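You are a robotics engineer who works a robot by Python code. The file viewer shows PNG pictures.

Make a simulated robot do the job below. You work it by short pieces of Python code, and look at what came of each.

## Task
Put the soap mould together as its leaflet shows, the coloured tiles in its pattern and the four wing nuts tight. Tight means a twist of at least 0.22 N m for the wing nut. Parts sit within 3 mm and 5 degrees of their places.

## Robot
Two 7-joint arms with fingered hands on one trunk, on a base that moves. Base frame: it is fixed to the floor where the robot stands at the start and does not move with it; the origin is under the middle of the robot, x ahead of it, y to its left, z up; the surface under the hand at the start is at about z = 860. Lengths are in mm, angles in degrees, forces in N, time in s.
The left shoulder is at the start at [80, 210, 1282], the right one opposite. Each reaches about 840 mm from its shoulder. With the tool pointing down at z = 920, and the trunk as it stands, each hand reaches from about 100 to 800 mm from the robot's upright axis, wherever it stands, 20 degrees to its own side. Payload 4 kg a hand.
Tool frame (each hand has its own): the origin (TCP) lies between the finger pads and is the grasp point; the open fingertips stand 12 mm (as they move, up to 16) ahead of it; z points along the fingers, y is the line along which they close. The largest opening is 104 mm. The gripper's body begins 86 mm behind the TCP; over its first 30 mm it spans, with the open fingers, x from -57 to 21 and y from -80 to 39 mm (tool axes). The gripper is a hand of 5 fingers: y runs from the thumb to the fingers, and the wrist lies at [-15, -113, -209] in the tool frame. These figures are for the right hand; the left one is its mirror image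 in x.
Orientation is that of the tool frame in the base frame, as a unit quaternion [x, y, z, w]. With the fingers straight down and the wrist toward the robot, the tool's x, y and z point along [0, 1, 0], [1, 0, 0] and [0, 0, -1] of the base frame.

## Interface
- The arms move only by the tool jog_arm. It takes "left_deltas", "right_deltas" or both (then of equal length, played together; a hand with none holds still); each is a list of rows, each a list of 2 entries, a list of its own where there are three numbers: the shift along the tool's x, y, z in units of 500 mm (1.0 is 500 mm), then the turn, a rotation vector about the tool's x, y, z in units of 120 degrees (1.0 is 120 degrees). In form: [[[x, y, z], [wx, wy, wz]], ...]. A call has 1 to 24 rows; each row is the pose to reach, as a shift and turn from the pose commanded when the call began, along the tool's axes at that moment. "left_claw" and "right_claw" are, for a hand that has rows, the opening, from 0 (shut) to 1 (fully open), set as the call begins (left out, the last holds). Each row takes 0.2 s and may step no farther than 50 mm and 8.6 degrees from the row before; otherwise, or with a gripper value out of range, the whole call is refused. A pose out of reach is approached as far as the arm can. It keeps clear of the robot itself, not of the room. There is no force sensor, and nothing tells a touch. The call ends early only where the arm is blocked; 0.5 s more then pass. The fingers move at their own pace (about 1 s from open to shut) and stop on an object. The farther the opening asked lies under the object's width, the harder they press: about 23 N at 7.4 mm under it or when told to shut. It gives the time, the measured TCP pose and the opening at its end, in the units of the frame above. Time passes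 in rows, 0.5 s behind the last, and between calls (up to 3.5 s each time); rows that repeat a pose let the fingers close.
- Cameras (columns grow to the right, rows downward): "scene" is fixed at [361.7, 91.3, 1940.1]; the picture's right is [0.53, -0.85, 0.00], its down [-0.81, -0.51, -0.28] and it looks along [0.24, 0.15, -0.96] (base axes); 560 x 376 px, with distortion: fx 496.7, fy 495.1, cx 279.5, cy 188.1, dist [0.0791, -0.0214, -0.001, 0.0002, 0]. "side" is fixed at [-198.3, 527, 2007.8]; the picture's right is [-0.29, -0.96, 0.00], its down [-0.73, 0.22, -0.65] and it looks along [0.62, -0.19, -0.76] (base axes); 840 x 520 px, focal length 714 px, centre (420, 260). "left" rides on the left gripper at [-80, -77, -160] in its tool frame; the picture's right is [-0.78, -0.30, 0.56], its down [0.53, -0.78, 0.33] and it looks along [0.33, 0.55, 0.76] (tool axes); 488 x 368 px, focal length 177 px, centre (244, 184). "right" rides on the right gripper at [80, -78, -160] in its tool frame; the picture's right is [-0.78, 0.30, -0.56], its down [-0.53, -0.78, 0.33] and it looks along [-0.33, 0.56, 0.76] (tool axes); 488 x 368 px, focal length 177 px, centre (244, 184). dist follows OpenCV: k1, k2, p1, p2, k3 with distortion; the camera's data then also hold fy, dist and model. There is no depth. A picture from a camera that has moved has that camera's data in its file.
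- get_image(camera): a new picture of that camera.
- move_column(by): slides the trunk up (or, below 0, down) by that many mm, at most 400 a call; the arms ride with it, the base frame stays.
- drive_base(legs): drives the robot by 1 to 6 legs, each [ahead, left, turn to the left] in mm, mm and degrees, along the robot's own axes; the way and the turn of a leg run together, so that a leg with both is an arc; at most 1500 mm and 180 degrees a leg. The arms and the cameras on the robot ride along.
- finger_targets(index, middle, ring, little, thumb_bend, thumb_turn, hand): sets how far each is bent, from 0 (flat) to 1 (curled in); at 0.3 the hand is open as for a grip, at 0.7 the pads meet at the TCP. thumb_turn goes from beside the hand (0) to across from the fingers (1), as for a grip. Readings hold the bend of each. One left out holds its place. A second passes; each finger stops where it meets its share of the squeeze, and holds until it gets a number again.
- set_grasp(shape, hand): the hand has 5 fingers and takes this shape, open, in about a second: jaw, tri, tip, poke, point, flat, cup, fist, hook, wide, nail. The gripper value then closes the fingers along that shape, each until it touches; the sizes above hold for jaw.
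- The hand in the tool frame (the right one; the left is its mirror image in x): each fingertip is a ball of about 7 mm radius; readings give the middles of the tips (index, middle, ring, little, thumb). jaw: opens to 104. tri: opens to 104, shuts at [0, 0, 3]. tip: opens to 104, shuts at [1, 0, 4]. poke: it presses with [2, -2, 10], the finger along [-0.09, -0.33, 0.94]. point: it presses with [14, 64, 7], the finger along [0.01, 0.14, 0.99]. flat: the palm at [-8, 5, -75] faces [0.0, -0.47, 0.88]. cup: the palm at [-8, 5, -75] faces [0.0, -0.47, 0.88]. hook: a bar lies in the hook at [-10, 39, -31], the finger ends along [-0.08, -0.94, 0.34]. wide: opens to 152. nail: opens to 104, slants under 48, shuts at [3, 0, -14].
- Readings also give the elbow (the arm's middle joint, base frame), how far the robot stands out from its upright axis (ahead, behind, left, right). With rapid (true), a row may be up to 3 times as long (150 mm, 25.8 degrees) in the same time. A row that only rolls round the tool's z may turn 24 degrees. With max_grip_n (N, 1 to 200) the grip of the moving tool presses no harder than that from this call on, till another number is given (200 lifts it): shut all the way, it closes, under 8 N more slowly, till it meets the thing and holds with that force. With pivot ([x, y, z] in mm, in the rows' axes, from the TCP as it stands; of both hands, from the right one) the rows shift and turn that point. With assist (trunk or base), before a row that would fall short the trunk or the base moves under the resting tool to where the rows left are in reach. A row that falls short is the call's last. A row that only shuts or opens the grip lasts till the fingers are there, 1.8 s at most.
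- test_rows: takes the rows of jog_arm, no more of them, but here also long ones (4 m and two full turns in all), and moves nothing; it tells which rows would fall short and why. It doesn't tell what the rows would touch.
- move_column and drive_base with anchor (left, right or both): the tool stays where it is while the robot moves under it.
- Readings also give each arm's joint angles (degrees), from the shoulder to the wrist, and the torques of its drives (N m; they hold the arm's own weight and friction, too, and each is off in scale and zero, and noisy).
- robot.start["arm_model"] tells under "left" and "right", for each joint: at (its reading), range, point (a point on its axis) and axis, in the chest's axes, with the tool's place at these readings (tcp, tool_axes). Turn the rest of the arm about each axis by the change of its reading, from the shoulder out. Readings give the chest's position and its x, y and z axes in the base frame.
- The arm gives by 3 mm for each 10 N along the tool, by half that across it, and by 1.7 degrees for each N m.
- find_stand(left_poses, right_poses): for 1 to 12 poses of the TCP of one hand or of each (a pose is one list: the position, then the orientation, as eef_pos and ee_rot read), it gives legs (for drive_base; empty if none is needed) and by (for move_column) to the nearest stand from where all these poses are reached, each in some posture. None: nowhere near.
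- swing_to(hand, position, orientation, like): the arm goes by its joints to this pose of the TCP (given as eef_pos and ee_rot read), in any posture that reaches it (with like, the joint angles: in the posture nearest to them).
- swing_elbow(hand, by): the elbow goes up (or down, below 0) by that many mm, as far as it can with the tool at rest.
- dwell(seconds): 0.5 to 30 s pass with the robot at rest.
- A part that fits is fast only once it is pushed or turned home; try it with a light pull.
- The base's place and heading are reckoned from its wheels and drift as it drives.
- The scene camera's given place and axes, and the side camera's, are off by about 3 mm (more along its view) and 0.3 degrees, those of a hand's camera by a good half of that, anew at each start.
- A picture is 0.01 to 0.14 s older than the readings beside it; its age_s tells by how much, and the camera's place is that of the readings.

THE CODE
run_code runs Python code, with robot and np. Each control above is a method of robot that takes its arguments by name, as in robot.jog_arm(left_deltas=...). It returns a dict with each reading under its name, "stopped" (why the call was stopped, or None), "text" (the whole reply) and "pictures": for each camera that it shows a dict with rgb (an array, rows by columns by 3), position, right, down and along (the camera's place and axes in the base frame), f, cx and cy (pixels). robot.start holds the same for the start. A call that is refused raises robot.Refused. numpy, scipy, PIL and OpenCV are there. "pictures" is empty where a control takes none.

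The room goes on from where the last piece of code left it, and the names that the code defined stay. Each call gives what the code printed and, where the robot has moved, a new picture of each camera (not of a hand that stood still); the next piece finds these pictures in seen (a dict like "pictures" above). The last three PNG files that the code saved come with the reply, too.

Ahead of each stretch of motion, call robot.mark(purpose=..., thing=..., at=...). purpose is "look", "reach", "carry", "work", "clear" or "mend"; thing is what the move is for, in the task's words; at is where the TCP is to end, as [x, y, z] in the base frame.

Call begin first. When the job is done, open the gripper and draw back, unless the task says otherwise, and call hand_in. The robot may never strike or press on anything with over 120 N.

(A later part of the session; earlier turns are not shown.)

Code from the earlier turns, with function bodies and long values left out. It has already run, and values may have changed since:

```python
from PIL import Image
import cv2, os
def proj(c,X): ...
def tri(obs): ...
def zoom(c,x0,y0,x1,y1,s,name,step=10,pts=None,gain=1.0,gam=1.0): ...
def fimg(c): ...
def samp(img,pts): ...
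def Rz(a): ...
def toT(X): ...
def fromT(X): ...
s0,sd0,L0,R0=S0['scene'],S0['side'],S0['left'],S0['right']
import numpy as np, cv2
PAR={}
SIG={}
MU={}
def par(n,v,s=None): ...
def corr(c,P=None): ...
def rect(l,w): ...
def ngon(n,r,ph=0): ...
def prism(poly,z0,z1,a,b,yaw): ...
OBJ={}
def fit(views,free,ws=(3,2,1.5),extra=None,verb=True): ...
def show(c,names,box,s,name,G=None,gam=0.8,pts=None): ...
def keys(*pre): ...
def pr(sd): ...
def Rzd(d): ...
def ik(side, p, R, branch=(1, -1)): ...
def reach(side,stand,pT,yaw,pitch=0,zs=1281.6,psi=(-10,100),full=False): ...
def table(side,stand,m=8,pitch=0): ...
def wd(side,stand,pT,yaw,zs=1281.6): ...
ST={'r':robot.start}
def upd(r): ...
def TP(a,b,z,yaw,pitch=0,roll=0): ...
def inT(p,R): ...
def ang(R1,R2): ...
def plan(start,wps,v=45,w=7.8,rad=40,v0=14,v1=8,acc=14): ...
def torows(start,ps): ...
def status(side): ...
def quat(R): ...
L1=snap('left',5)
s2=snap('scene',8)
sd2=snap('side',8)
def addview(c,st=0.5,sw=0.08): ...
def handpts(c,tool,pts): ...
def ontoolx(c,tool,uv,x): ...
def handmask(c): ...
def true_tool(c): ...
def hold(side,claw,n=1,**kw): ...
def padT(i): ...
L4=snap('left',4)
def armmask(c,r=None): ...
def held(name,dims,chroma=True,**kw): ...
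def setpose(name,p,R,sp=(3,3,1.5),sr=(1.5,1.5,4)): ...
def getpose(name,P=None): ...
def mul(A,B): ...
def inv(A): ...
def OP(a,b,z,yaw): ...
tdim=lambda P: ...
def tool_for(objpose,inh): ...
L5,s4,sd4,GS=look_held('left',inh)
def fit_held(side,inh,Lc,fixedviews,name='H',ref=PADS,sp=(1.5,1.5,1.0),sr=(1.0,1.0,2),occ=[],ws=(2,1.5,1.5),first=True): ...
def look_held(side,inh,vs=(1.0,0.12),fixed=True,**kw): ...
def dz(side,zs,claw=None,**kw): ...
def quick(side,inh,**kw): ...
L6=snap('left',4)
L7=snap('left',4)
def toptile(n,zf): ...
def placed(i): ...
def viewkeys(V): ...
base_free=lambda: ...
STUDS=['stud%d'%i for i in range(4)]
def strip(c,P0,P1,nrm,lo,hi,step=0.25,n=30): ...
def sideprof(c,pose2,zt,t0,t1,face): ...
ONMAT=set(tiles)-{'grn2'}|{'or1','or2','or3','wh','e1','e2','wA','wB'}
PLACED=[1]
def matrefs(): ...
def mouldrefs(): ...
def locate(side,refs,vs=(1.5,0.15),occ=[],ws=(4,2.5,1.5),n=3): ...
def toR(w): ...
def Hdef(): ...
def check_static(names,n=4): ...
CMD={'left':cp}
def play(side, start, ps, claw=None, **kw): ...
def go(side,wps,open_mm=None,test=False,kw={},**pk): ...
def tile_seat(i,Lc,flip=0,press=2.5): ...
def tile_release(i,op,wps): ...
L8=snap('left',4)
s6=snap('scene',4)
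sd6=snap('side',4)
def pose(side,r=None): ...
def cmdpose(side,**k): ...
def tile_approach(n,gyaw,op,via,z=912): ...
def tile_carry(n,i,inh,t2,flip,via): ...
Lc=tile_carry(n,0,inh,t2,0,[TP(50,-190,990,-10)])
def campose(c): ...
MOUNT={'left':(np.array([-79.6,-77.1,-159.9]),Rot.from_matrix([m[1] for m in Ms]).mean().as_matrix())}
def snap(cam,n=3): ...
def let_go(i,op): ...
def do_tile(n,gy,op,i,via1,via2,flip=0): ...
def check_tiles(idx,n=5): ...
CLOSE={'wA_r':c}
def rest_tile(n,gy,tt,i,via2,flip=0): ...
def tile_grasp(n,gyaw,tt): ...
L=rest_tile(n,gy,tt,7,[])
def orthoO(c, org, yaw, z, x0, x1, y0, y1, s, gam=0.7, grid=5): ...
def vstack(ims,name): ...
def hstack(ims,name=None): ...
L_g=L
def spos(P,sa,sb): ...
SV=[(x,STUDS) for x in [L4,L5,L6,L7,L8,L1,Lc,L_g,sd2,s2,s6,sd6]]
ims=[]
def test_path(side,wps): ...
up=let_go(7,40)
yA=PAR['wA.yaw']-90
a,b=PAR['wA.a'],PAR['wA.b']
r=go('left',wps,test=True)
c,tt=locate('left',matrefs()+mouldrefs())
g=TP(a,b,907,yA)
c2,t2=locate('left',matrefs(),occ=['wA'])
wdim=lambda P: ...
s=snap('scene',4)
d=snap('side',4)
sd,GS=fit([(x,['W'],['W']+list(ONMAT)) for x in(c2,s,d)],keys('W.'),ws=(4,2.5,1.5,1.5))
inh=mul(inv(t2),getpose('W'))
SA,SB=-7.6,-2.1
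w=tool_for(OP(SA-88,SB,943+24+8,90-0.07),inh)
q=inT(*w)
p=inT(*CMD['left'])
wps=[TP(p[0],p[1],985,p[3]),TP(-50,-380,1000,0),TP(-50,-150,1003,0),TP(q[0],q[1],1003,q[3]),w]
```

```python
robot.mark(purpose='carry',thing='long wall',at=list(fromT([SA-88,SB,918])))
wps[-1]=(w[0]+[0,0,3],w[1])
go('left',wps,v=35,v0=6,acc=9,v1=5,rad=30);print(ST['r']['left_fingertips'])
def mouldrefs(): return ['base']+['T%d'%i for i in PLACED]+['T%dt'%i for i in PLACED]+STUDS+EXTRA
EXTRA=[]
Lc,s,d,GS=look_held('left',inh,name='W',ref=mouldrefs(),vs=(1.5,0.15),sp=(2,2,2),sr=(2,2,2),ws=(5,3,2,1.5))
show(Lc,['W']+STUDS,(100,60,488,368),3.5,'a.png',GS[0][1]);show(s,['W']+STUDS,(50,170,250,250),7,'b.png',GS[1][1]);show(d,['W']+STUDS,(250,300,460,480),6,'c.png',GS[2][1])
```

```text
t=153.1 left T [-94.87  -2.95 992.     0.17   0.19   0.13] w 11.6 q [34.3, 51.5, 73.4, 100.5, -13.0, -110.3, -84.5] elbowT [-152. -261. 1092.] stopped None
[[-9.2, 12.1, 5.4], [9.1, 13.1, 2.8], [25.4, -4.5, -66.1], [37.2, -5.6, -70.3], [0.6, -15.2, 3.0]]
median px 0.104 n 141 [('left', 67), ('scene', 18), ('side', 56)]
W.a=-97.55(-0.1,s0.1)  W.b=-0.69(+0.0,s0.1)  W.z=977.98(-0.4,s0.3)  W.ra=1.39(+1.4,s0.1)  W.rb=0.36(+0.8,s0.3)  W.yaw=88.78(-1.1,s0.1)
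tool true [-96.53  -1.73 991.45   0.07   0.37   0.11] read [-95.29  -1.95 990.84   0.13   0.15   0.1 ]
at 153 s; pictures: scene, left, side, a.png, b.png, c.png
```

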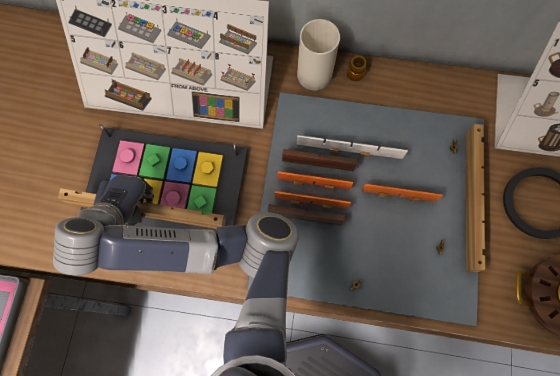

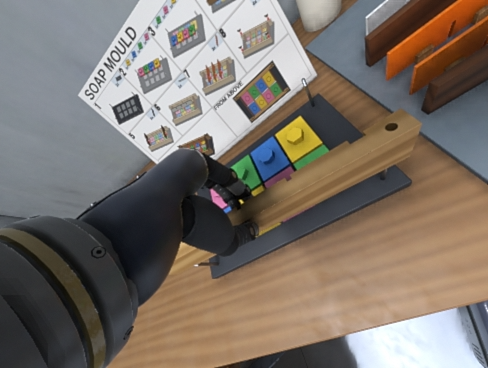

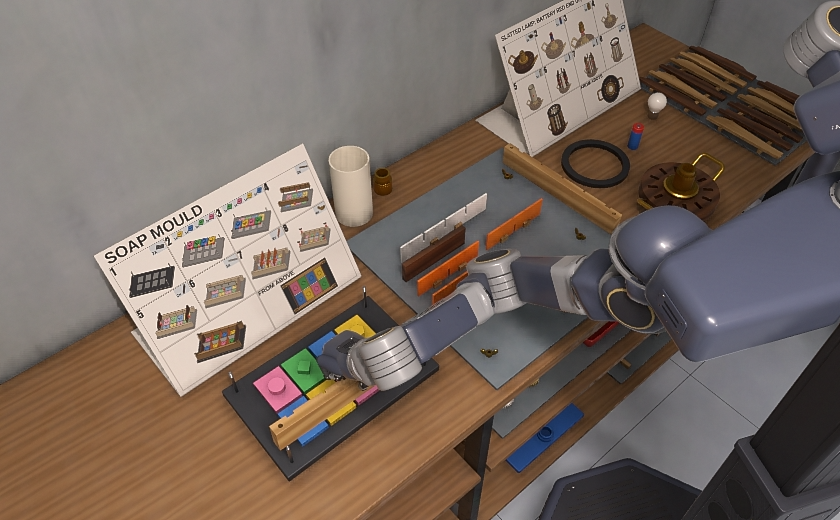

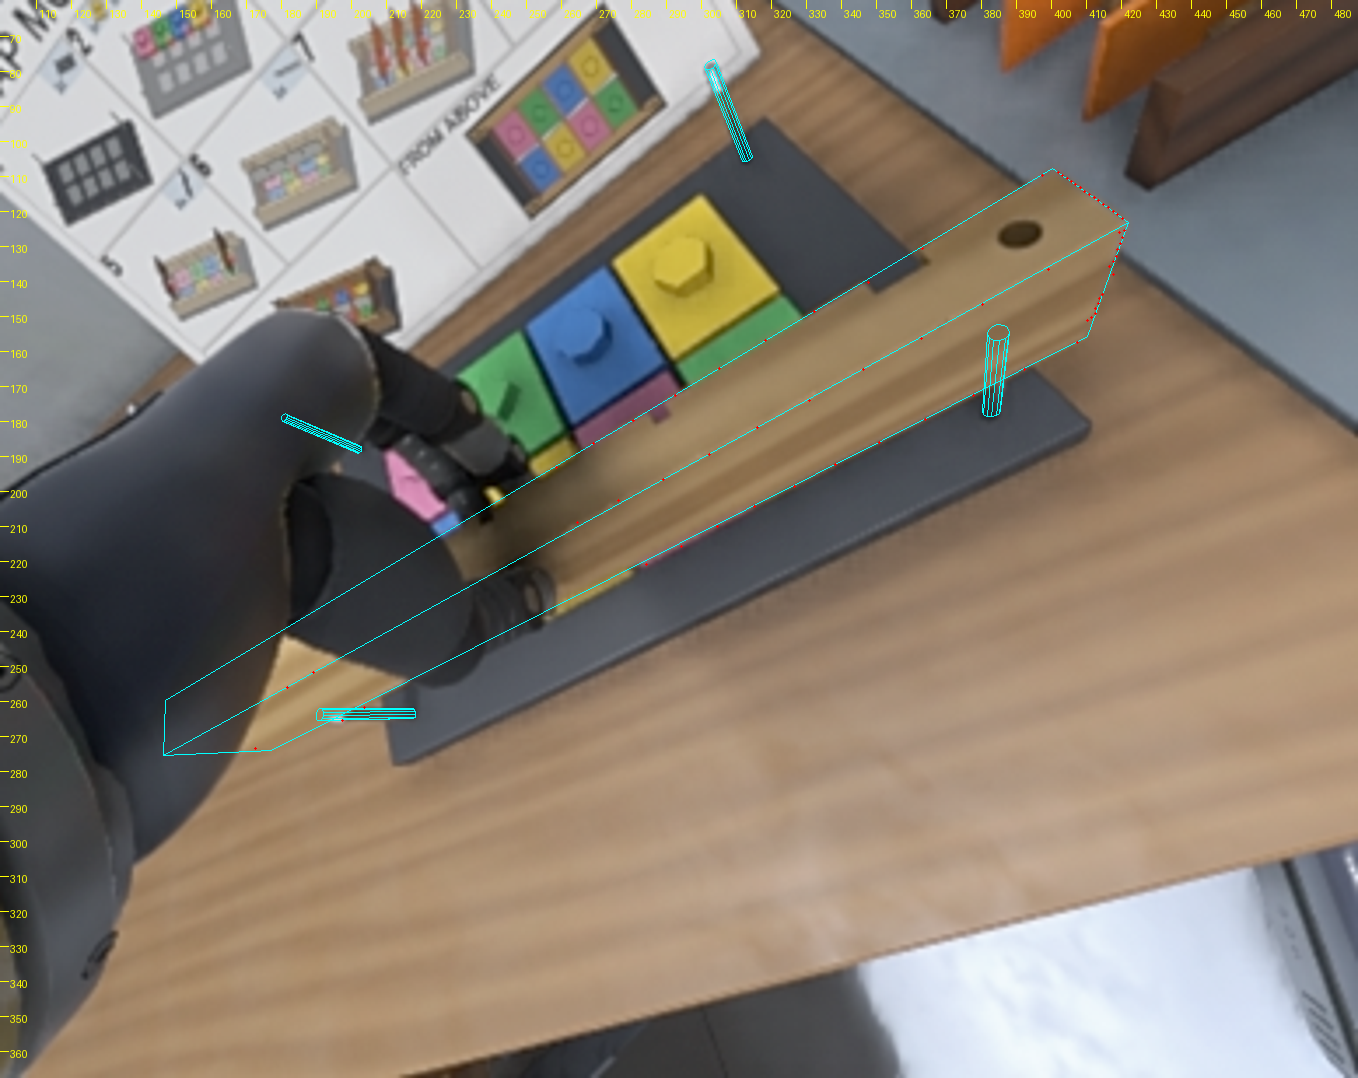

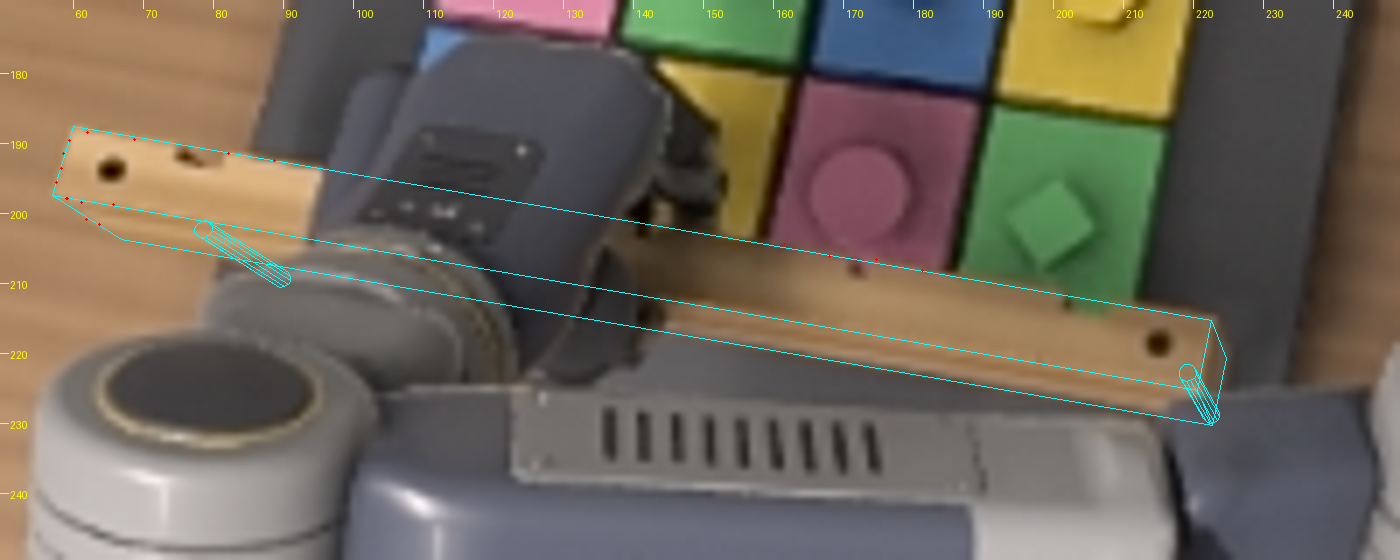

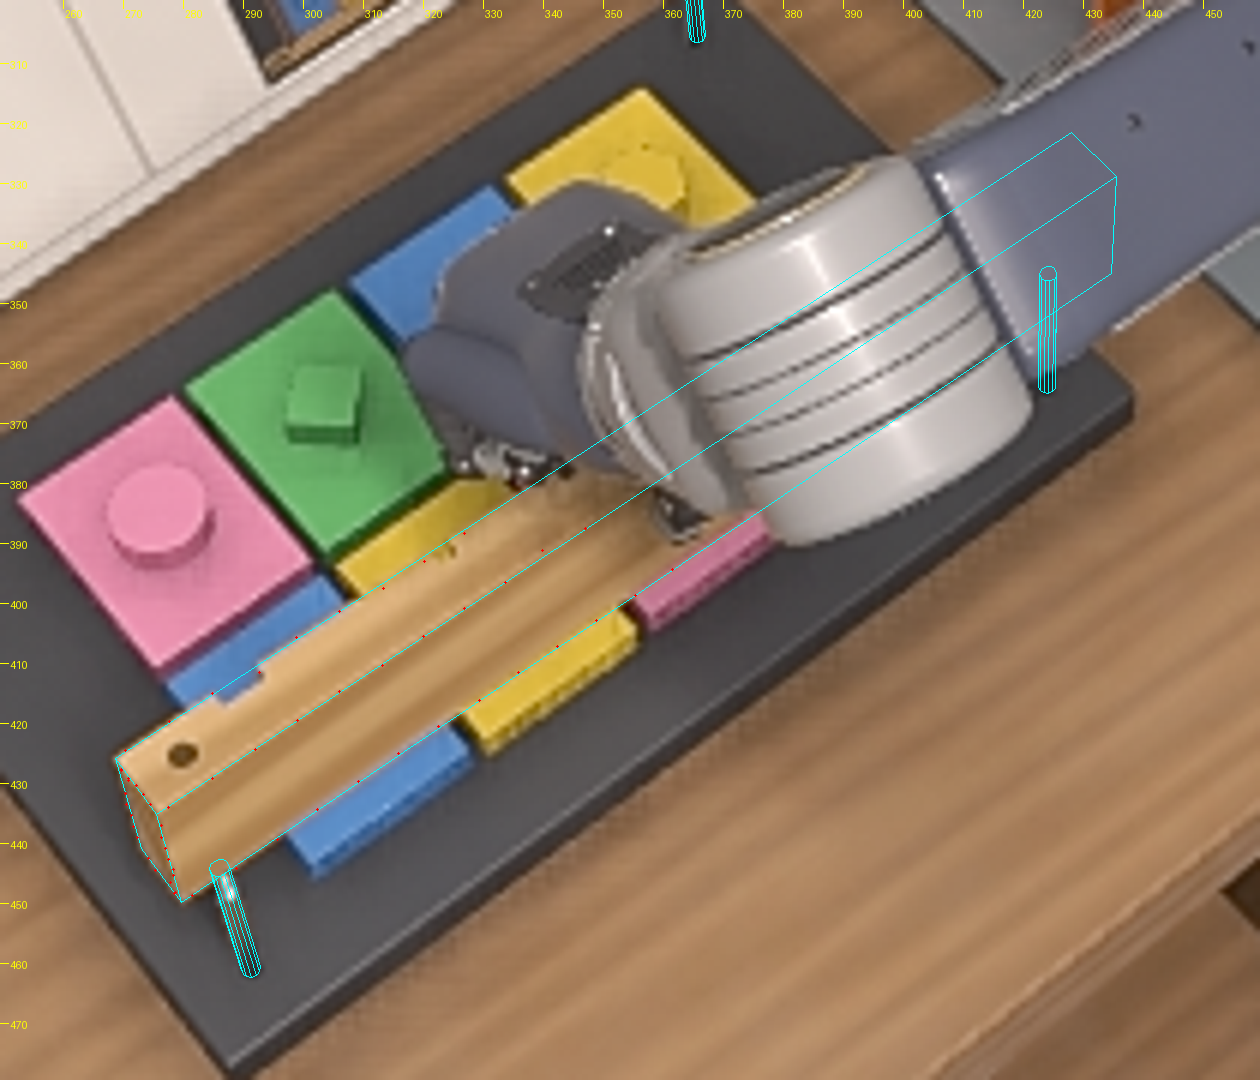

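```python
def hole_obs(c,name,P=None,r=3.75):
    # centroid of the dark hole in the plane of the wall's top
    out=[];cc=corr(c);p,R=getpose(name);H,Wd=c['rgb'].shape[:2]
    g=np.arange(-8,8.01,0.4);X,Y=np.meshgrid(g,g);rr=np.hypot(X,Y)
    for s_ in(1,-1):
        ctr=np.array([s_*145.85,0,PAR['wall.h']/2]);off=np.zeros(2);ok=True
        for it in range(3):
            pts=p+(ctr+np.stack([X+off[0],Y+off[1],0*X],-1).reshape(-1,3))@R.T
            if ((pts-cc['position'])@cc['along']).min()<30: ok=False;break
            uv=proj(cc,pts)
            if uv.min()<1 or uv[:,0].max()>Wd-2 or uv[:,1].max()>H-2: ok=False;break
            v=samp(fimg(c),uv).reshape(*X.shape,3);lum=v[...,:2].mean(-1);ring=(rr>6)&(rr<7.6);bg=np.median(lum[ring]);col=np.median(v[ring],0)
            mn=lum[rr<4].min()
            if col[0]<1.25*col[2] or lum[ring].std()>0.15*bg or mn>0.72*bg: ok=False;break
            w_=np.clip((bg-lum)/(bg-mn)-0.15,0,0.45)*(rr<6.3);off=off+[(w_*X).sum()/w_.sum(),(w_*Y).sum()/w_.sum()]
        if ok: out.append((c,ctr,proj(cc,p+R@(ctr+[off[0],off[1],0]))[0],off))
    return out
def fit_wall(side,inh,name='W',holes=True,sr=(1,1,1.5),ws=(3,2,1.5),refs=None,n=4):
    Lc=snap(side,n);handmask(Lc);addview(Lc,1.5,0.15);s=snap('scene',n);d=snap('side',n);armmask(s);armmask(d)
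    refs=refs or mouldrefs()+matrefs();sp=(1.5,1.5,1.5)
    setpose(name,*mul(Lc['tool'],inh),sp=sp,sr=sr)
    fit([(Lc,refs,refs+[name])],keys(Lc['vid']+'.'),ws=(4,2.5,1.5),verb=False)
    setpose(name,*mul(true_tool(Lc),inh),sp=sp,sr=sr);p0={k:PAR[k] for k in keys(name+'.')}
    V=[(Lc,refs+[name],refs+[name]),(s,[name],refs+[name]),(d,[name],refs+[name])];fr=keys(name+'.',Lc['vid']+'.')
    sd,GS=fit(V,fr,ws=ws,verb=False)
    if holes:
        HO=[h for c_ in(Lc,s,d) for h in hole_obs(c_,name)];print('hole offsets',[(h[0]['name'],int(np.sign(h[1][0])),np.round(h[3],2).tolist()) for h in HO])
        def ex(P):
            p,R=getpose(name,P);return np.concatenate([np.clip((proj(corr(h[0],P),p+R@h[1])[0]-h[2])/0.12,-30,30) for h in HO]) if HO else []
        sd,GS=fit(V,fr,ws=(1.5,),extra=ex,verb=False)
    print('  '.join('%s=%.2f(%+.1f,s%.2f)'%(k,PAR[k],PAR[k]-p0[k],s_) for k,s_ in sd.items() if k in p0),[sum(len(a) for m,a in G.items() if m==name) for c_,G in GS])
    tt=true_tool(Lc);print('tool true',inT(*tt),'cmd',inT(*CMD[side]))
    return Lc,s,d,GS,tt,mul(inv(tt),getpose(name))
def ends(name,half,tgt):
    p,R=getpose(name);h=OBJ[name]['f'](PAR);hh=np.linalg.norm(h[4]-h[0])
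    for s_ in(1,-1):
        e=toT(p+R@[s_*half,0,-hh/2]);t_=toT(tgt[0]+tgt[1]@[s_*half,0,0]);print('  end',s_,'off',np.round(e[:2]-t_[:2],2),'bottom z %.1f'%e[2])
inh=mul(inv(true_tool(Lc)),getpose('W'))
Lc,s,d,GS,tt,inh=fit_wall('left',inh)
tg=lambda z:OP(SA-88,SB,z,89.93)
ends('W',145.85,tg(0))
w1=tool_for(tg(970.3),inh)
play('left',tt,plan(tt,[w1],v=4,v0=4,v1=2,w=1));status('left')
Lc,s,d,GS,tt,inh=fit_wall('left',inh);ends('W',145.85,tg(0))
show(d,['W']+STUDS,(255,400,335,475),12,'a.png',GS[2][1]);show(Lc,['W']+STUDS,(330,80,450,200),8,'b.png',GS[0][1])
```

```text
hole offsets [('left', -1, [0.02, -0.4]), ('scene', 1, [0.08, 0.33]), ('scene', -1, [-0.84, -0.91]), ('side', 1, [-0.4, -0.03])]
W.a=-97.23(+0.1,s0.12)  W.b=-0.90(+0.2,s0.08)  W.z=978.19(+0.4,s0.24)  W.ra=1.39(+0.1,s0.09)  W.rb=0.71(+0.3,s0.22)  W.yaw=89.08(+0.1,s0.04) [68, 18, 55]
tool true [-96.14  -1.98 991.29   0.29   0.25  -0.02] cmd [-94.53  -3.09 991.04   0.16  -0.1    0.14]
  end 1 off [0.27 1.73] bottom z 957.5
  end -1 off [-4.12  1.85] bottom z 950.5
t=154.1 left T [-93.12  -5.46 983.8    1.     0.51  -1.18] w 11.6 q [34.1, 51.2, 74.7, 99.4, -12.3, -109.4, -83.6] elbowT [-154. -267. 1090.] stopped None
hole offsets [('left', -1, [-0.06, -0.21]), ('scene', 1, [-0.16, 0.45]), ('scene', -1, [-0.86, -0.69]), ('side', 1, [-0.27, -0.1])]
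W.a=-94.89(+0.1,s0.12)  W.b=-2.16(+0.2,s0.08)  W.z=970.39(+0.1,s0.24)  W.ra=-0.01(-0.0,s0.09)  W.rb=0.17(-0.0,s0.21)  W.yaw=89.88(-0.1,s0.04) [70, 20, 53]
tool true [-93.87  -2.89 983.37   1.14   0.73  -1.42] cmd [-93.05  -3.96 983.18   1.03   0.62  -1.24]
  end 1 off [ 0.77 -0.06] bottom z 946.2
  end -1 off [ 0.52 -0.06] bottom z 946.2
at 154 s; pictures: scene, left, side, a.png, b.png
```

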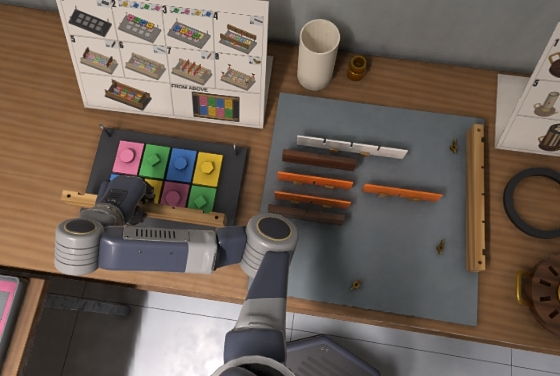

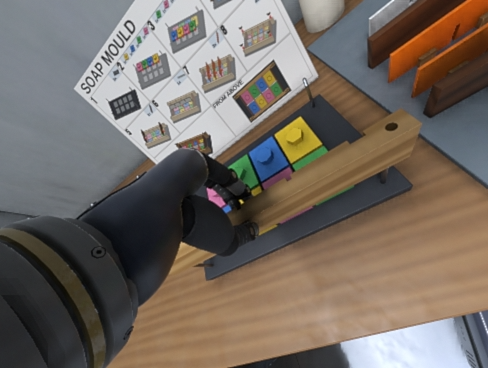

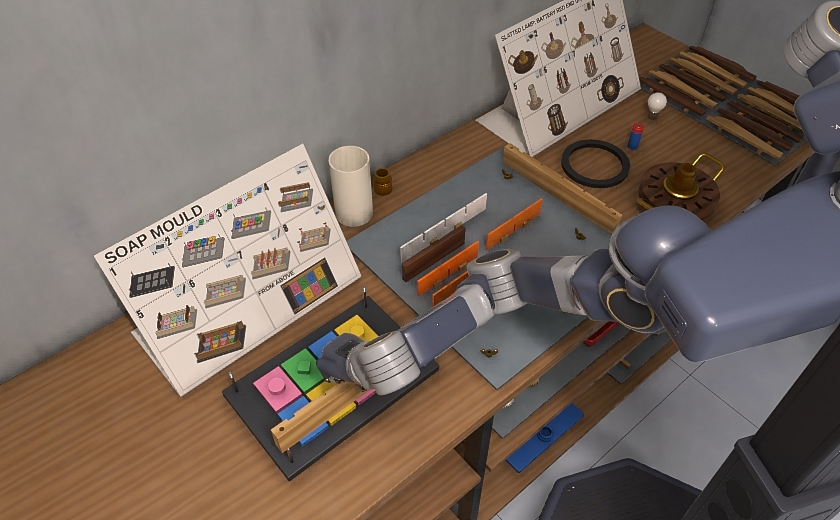

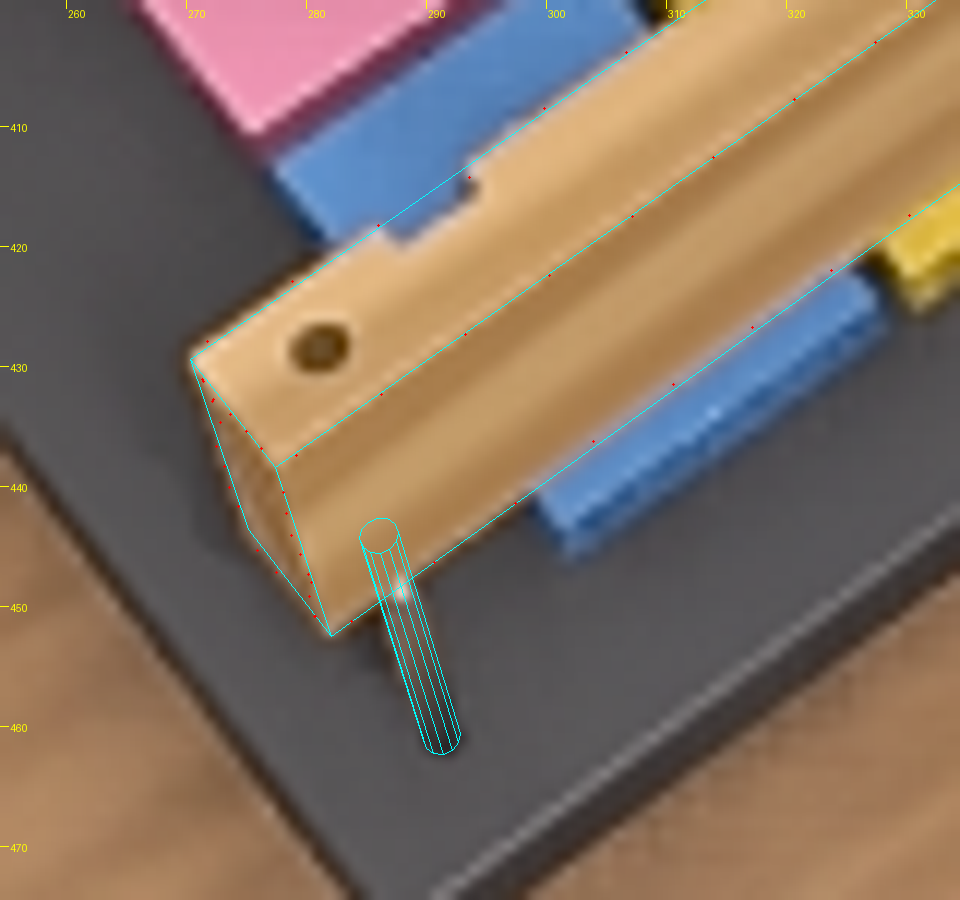

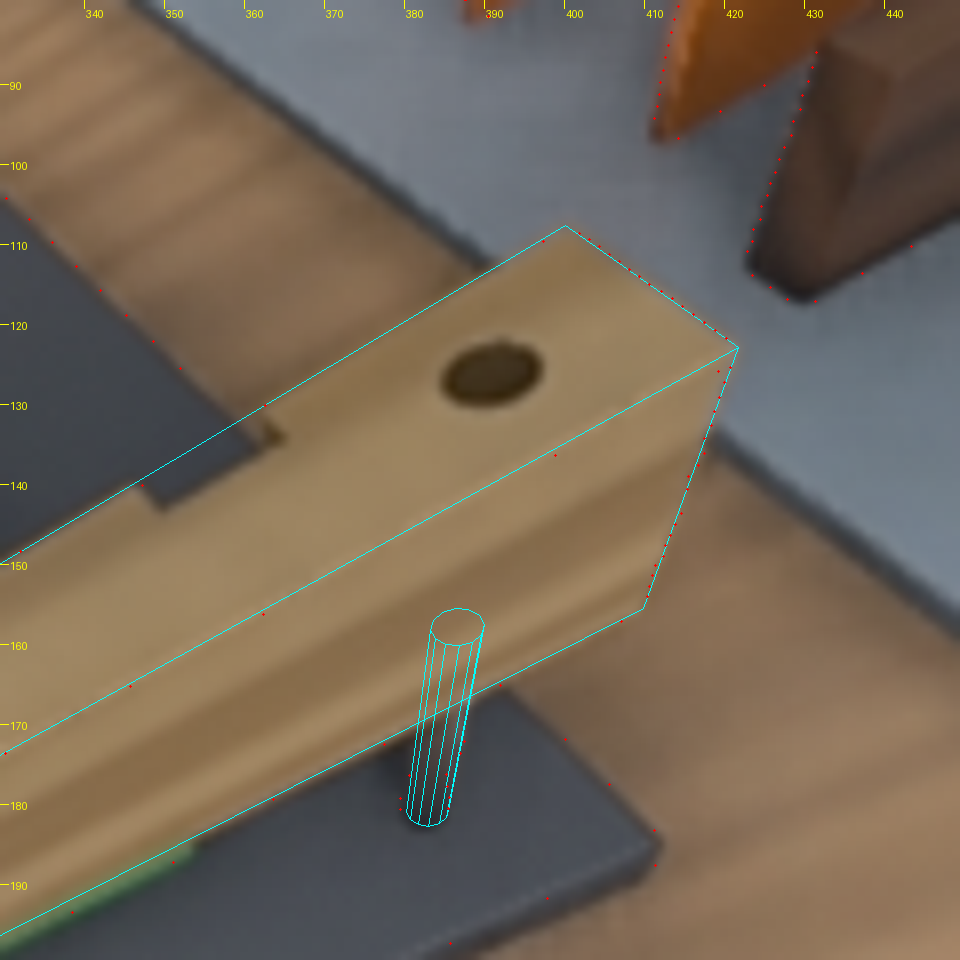

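```python
w1=tool_for(tg(968),inh);w2=tool_for(tg(959),inh)
play('left',tt,[w1]+plan(w1,[w2],v=2.5,v0=2,v1=2.5));status('left');print(ST['r']['left_joint torques'])
Lc,s,d,GS,tt,inh=fit_wall('left',inh,sr=(2,2,1.5),ws=(5,3,2,1.5));ends('W',145.85,tg(0))
show(d,['W']+STUDS,(255,400,335,475),8,'a.png',GS[2][1]);show(Lc,['W']+STUDS,(330,80,450,200),6,'b.png',GS[0][1])
```

```text
t=155.4 left T [-93.97  -4.65 972.8    1.     0.51  -1.18] w 11.6 q [33.6, 49.8, 75.9, 99.0, -11.0, -108.1, -84.0] elbowT [-157. -269. 1085.] stopped None
[-0.38, 10.04, -3.27, 3.53, 0.98, 0.04, -0.06]
hole offsets [('left', -1, [-0.12, -0.17]), ('scene', 1, [0.03, 0.44]), ('scene', -1, [-1.05, -0.88]), ('side', 1, [-0.49, -0.18])]
W.a=-96.45(+0.3,s0.12)  W.b=-2.58(+0.3,s0.08)  W.z=959.14(-0.0,s0.24)  W.ra=0.02(-0.0,s0.09)  W.rb=0.19(+0.1,s0.20)  W.yaw=89.97(-0.0,s0.04) [70, 21, 50]
tool true [-95.44  -3.32 972.07   1.17   0.77  -1.44] cmd [-93.81  -3.9  971.8    1.08   0.8   -1.23]
  end 1 off [-1.02 -0.47] bottom z 935.0
  end -1 off [-0.83 -0.47] bottom z 934.9
at 155 s; pictures: scene, left, side, a.png, b.png
```

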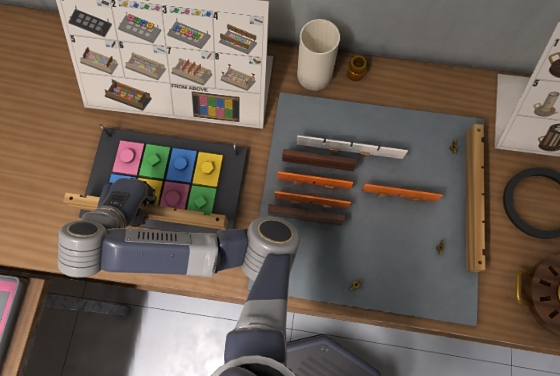

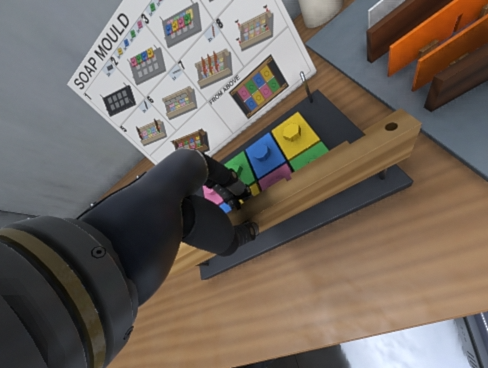

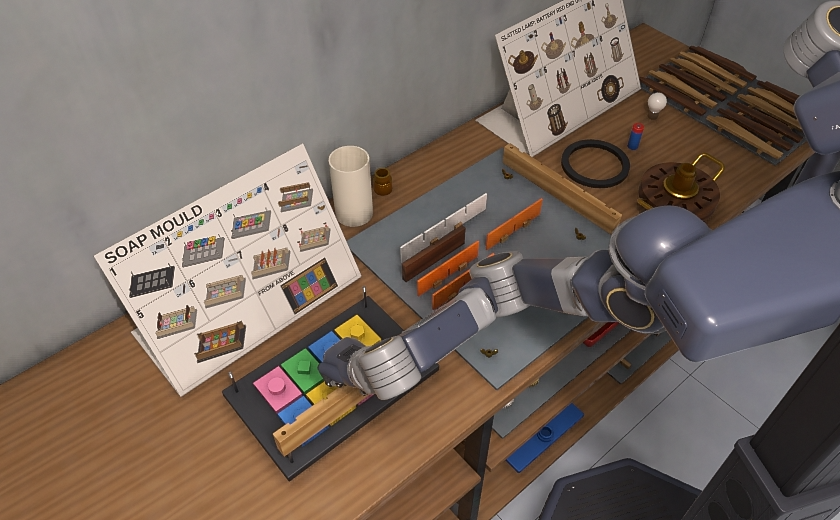

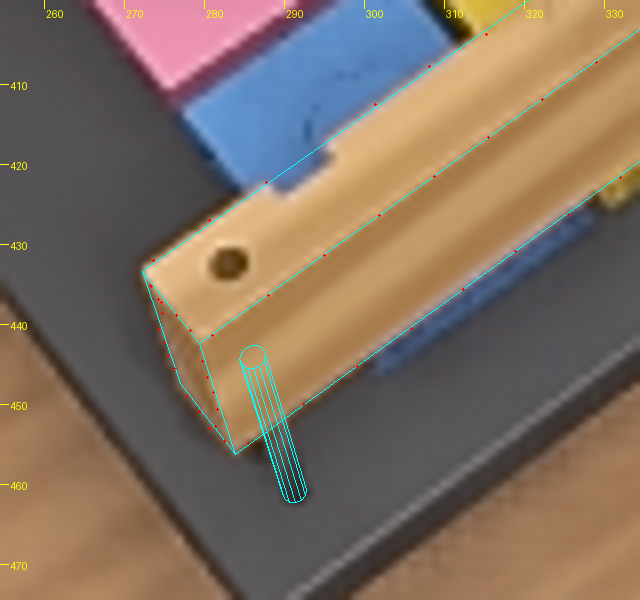

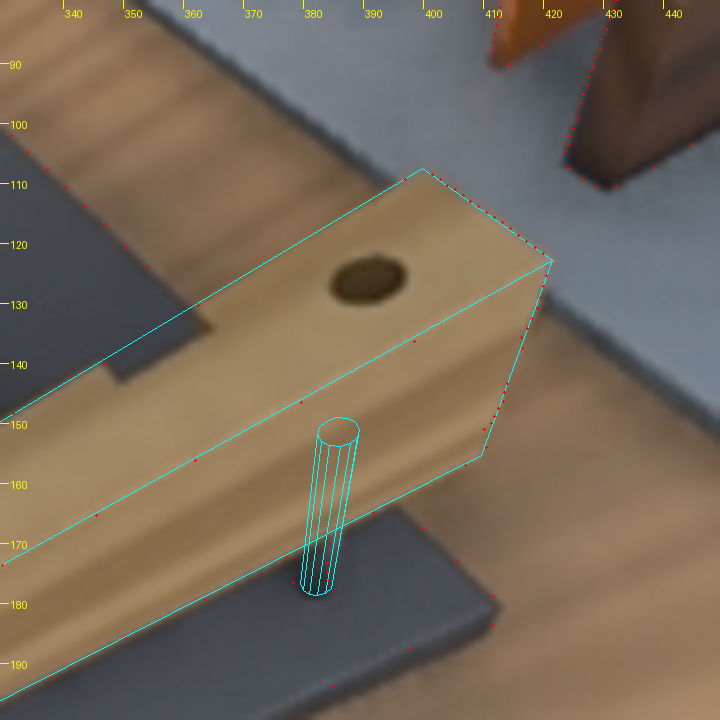

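```python
w2=tool_for(OP(SA-88-0.6,SB-0.2,902.8,89.95),inh)
play('left',tt,plan(tt,[w2],v=8,v0=5,v1=2.5,acc=2.5));status('left');print(ST['r']['left_joint torques'])
Lc,s,d,GS,tt,inh=fit_wall('left',inh,sr=(2,2,1.5),ws=(5,3,2,1.5));ends('W',145.85,tg(0))
show(d,['W']+STUDS,(255,400,335,485),8,'a.png',GS[2][1]);show(Lc,['W']+STUDS,(330,70,450,200),6,'b.png',GS[0][1])
```

```text
t=157.4 left T [-93.55  -4.94 918.6    1.01   1.08  -1.21] w 11.6 q [31.0, 44.6, 82.0, 94.4, -6.0, -100.2, -86.7] elbowT [-176. -281. 1065.] stopped None
[0.79, 8.06, -2.42, 2.89, 0.31, -0.1, -0.12]
hole offsets [('left', -1, [-0.6, -0.83]), ('scene', 1, [0.63, -0.81]), ('scene', -1, [-1.71, -0.54]), ('side', 1, [-1.08, -2.21])]
W.a=-95.52(+0.5,s0.12)  W.b=-2.75(+0.1,s0.08)  W.z=906.13(+0.9,s0.23)  W.ra=0.44(+0.3,s0.09)  W.rb=0.70(+1.2,s0.19)  W.yaw=89.97(-0.1,s0.04) [77, 32, 51]
tool true [-94.85  -3.4  917.98   1.14   1.43  -1.31] cmd [-93.6   -3.62 915.46   1.06   0.99  -1.25]
  end 1 off [-0.32 -0.47] bottom z 883.1
  end -1 off [-0.11 -0.46] bottom z 880.8
at 157 s; pictures: scene, left, side, a.png, b.png
```

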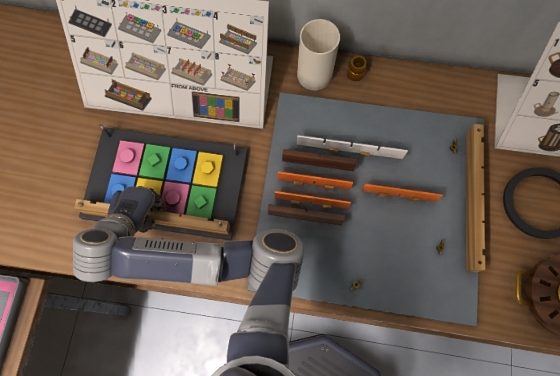

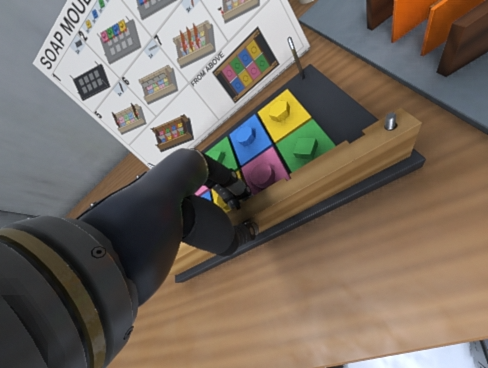

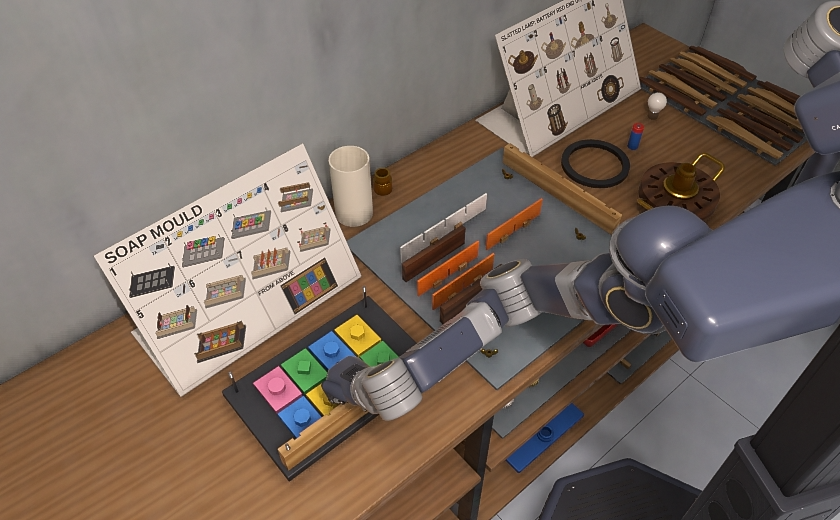

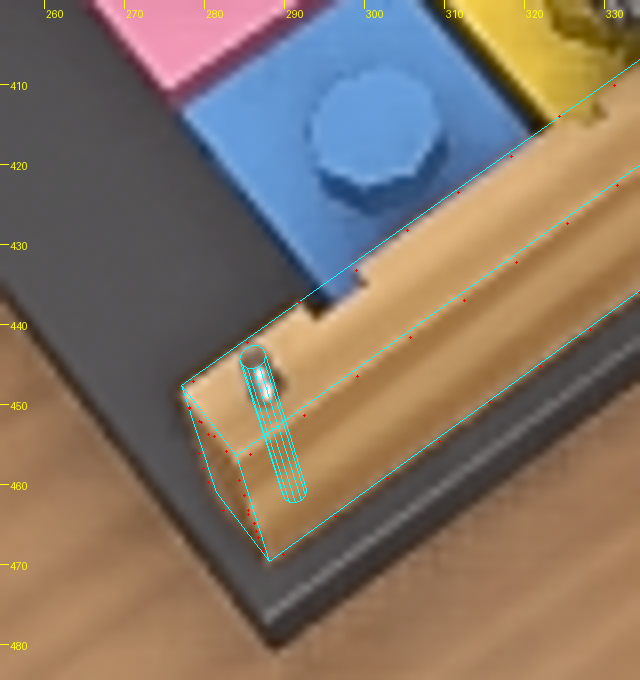

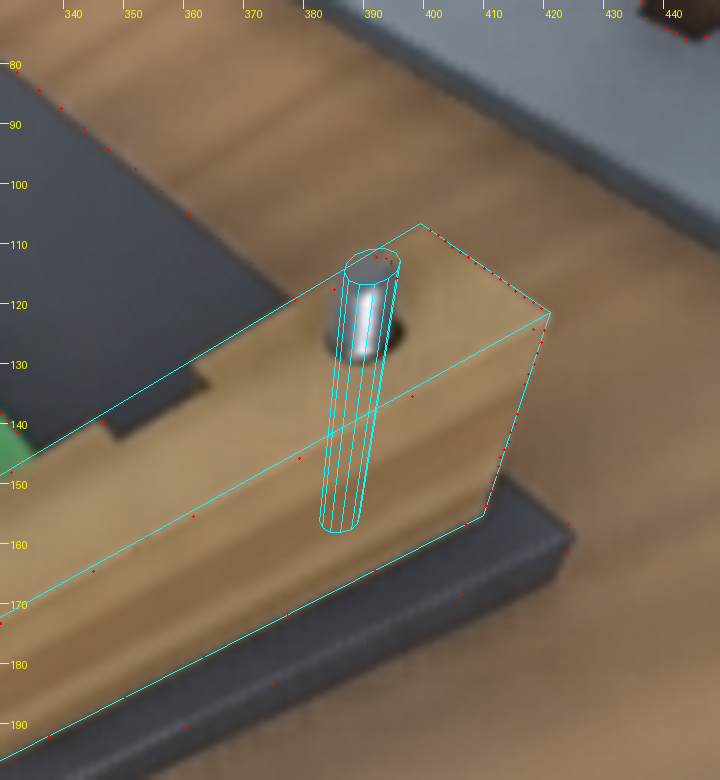

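```python
p=CMD['left'];robot.mark(purpose='clear',thing='long wall',at=list(p[0]+[0,0,90]))
hold('left',36)
go('left',[(p[0]+[0,0,90],p[1])],v=25,v0=8,v1=14)
c,tt=locate('left',mouldrefs()+matrefs())
def standing(n,k,a,b,yaw,z,t=None):
    par(n+'.a',a,2);par(n+'.b',b,2);par(n+'.yaw',yaw,1);par(n+'.z',z,2)
    OBJ[n]=dict(f=lambda P:prism(rect(P[k+'.l'],P[(t or k)+'.t']),P[n+'.z'],P[n+'.z']+P[k+'.h'],P[n+'.a'],P[n+'.b'],P[n+'.yaw']),mode='all',gmin=9,wmax=30,nobottom=False)
standing('WN','wall',SA-88,SB,89.95,881)
s=snap('scene',4);d=snap('side',4);armmask(s);armmask(d);oc=['WN']+['T%d'%i for i in range(8)]
sd,GS=fit([(x,['WN'],oc) for x in(c,s,d)],keys('WN.'),ws=(2,1.5));pr(sd);EXTRA.append('WN')
show(c,['WN'],(140,100,460,320),4,'a.png',GS[0][1])
print('drawer corner',tri([(corr(L0),(262,333.5)),(corr(s2),(37,279))]),toT(tri([(corr(L0),(262,333.5)),(corr(s2),(37,279))])[0]))
zoom(s2,0,255,70,376,7,'b.png',gam=0.7)
for st in [(-540,-450,5),(-540,-450,10),(-540,-470,10),(-540,-470,15),(-540,-500,10),(-540,-500,5)]:
    print(st,[(round(wd('right',st,(54,-676,z),92.6)),np.round(reach('right',st,(54,-676,z),92.6,full=True)[:2])) for z in(907,1000)])
```

```text
t=160.5 left T [ -93.42   -4.13 1005.1     1.01    0.99   -1.27] w 36.0 q [35.5, 53.6, 72.6, 100.7, -13.9, -112.4, -83.3] elbowT [-147. -255. 1097.] stopped None
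median px 0.127 n 886 [('left', 886)]
true [ -95.14   -2.46 1005.08    1.18    1.21   -1.28] true-read [-1.84  0.82  0.16  0.16  0.13 -0.04] sd [0.34 0.4  0.18]
median px 0.099 n 151 [('left', 89), ('scene', 0), ('side', 62)]
WN.a=-96.25(0.12)  WN.b=-2.60(0.10)  WN.yaw=89.95(0.04)  WN.z=881.05(0.26)
drawer corner (array([168.  , 641.29, 735.83]), [array([0., 2.]), array([ 1.9, -1.3])]) [-247.44  279.3   735.83]
(-540, -450, 5) [(560, array([33., 70.])), (540, array([35., 95.]))]
(-540, -450, 10) [(547, array([40., 90.])), (526, array([35., 95.]))]
(-540, -470, 10) [(542, array([42., 90.])), (521, array([37., 90.]))]
(-540, -470, 15) [(529, array([43., 90.])), (508, array([37., 90.]))]
(-540, -500, 10) [(536, array([43., 85.])), (515, array([39., 90.]))]
(-540, -500, 5) [(551, array([38., 75.])), (530, array([38., 90.]))]
at 160 s; pictures: scene, left, side, a.png, b.png
```

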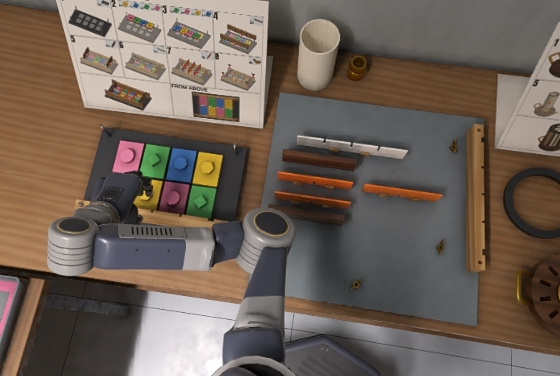

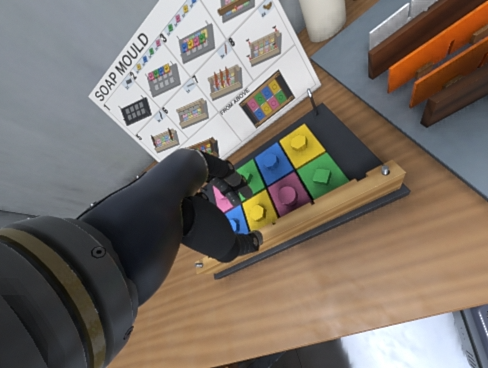

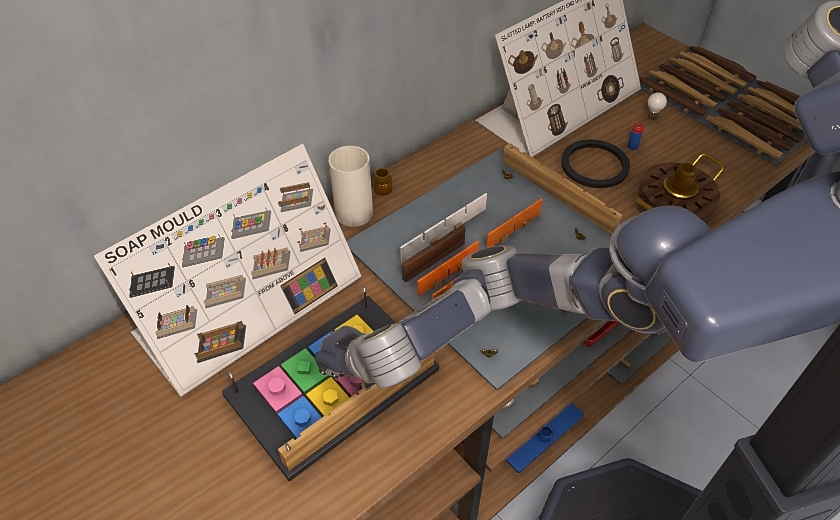

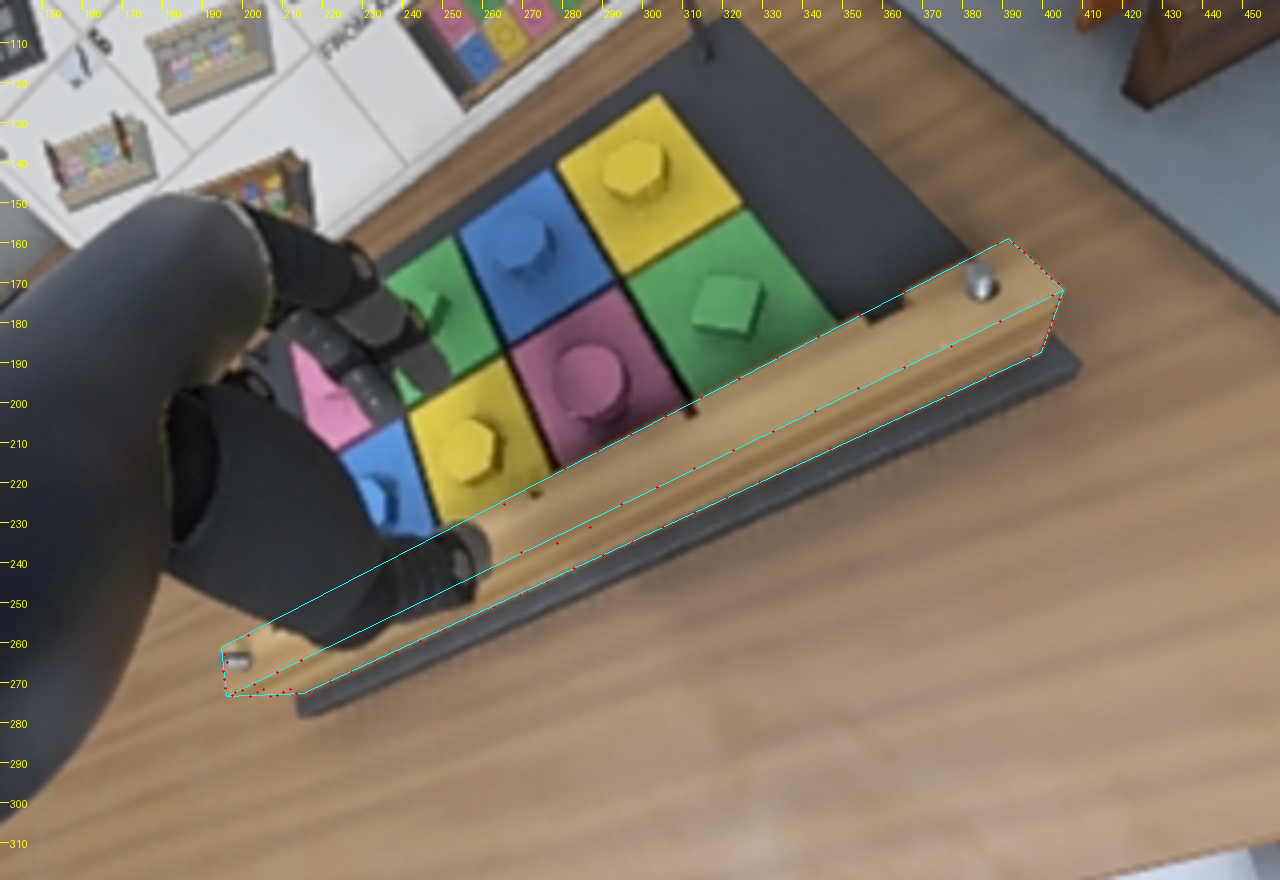

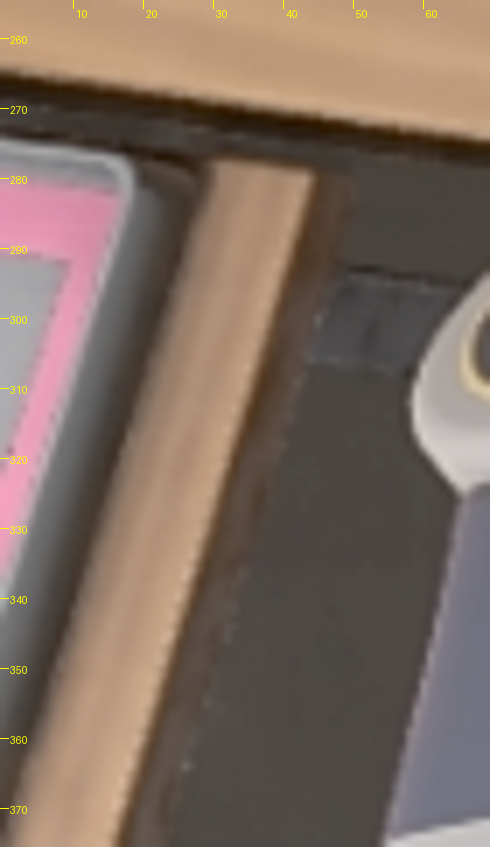

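```python
robot.mark(purpose='work',thing='green tile',at=list(fromT([32.5,28.2,915])))
go('left',[TP(33.5,27.5,975,0),TP(33.5,27.5,917,0)],open_mm=0,v=30,rad=25,v1=4)
ca,tt=locate('left',mouldrefs()+matrefs());print(ST['r']['left_fingertips'],ST['r']['left_joint torques'])
robot.mark(purpose='work',thing='green tile',at=list(fromT([32.5,28.2,912])))
dz('left',[-4,-8,-12,-15]);status('left');print(ST['r']['left_fingertips'],ST['r']['left_joint torques'])
cb,tt=locate('left',[m for m in mouldrefs() if m[:2]!='T1']+matrefs())
for x in(ca,cb):
    for k in('.a','.b','.yaw'): SIG['T1'+k]=0.2;MU['T1'+k]=PAR['T1'+k]
    sd,GS=fit([(x,['T1t'],['WN'])],keys('T1.'),ws=(2,1.5));pr(sd)
ims=[]
for x in(ca,cb): show(x,['T1t','T2t','T5t'],(200,150,340,290),5,'a.png');ims.append(Image.open('a.png').copy())
hstack(ims,'a.png')
```

```text
t=162.8 left T [ 33.79  27.36 917.2    0.33  -0.19  -0.13] w 0.0 q [37.0, 53.9, 69.4, 68.8, -13.5, -83.0, -75.2] elbowT [-146. -252. 1099.] stopped None
median px 0.12 n 1154 [('left', 1154)]
true [ 31.89  28.86 918.14   0.4    0.18  -0.16] true-read [-1.38  1.68  0.26  0.15  0.33 -0.01] sd [0.19 0.19 0.11]
[[-10.1, -2.0, 1.7], [10.4, -5.9, -1.7], [24.9, -7.5, -61.2], [36.8, -7.0, -67.1], [-1.2, 9.5, -2.4]] [-0.4, 12.36, -2.64, 3.96, 0.79, 0.2, -0.03]
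t=164.1 left T [ 36.74  26.62 912.9    0.01   0.7    0.19] w 0.0 q [37.0, 54.1, 70.6, 67.7, -13.4, -81.4, -76.5] elbowT [-148. -253. 1098.] stopped None
[[-7.2, -4.8, -0.6], [10.1, -6.8, -2.2], [26.2, -5.3, -65.8], [37.3, -6.0, -70.6], [0.3, 9.5, -3.1]] [-0.15, 4.01, -0.05, 0.27, -1.71, -0.01, -0.29]
median px 0.135 n 1031 [('left', 1031)]
true [ 34.31  29.52 913.16   0.17   0.96   0.33] true-read [-1.74  1.86  0.09  0.07  0.32  0.12] sd [0.19 0.18 0.11]
median px 0.043 n 62 [('left', 62)]
T1.a=32.09(0.14)  T1.b=28.10(0.15)  T1.yaw=-0.08(0.17)  T1.z=883.24(0.45)
median px 0.091 n 64 [('left', 64)]
T1.a=31.84(0.14)  T1.b=27.92(0.15)  T1.yaw=0.01(0.17)  T1.z=881.86(0.43)
at 164 s; pictures: scene, left, side, a.png
```

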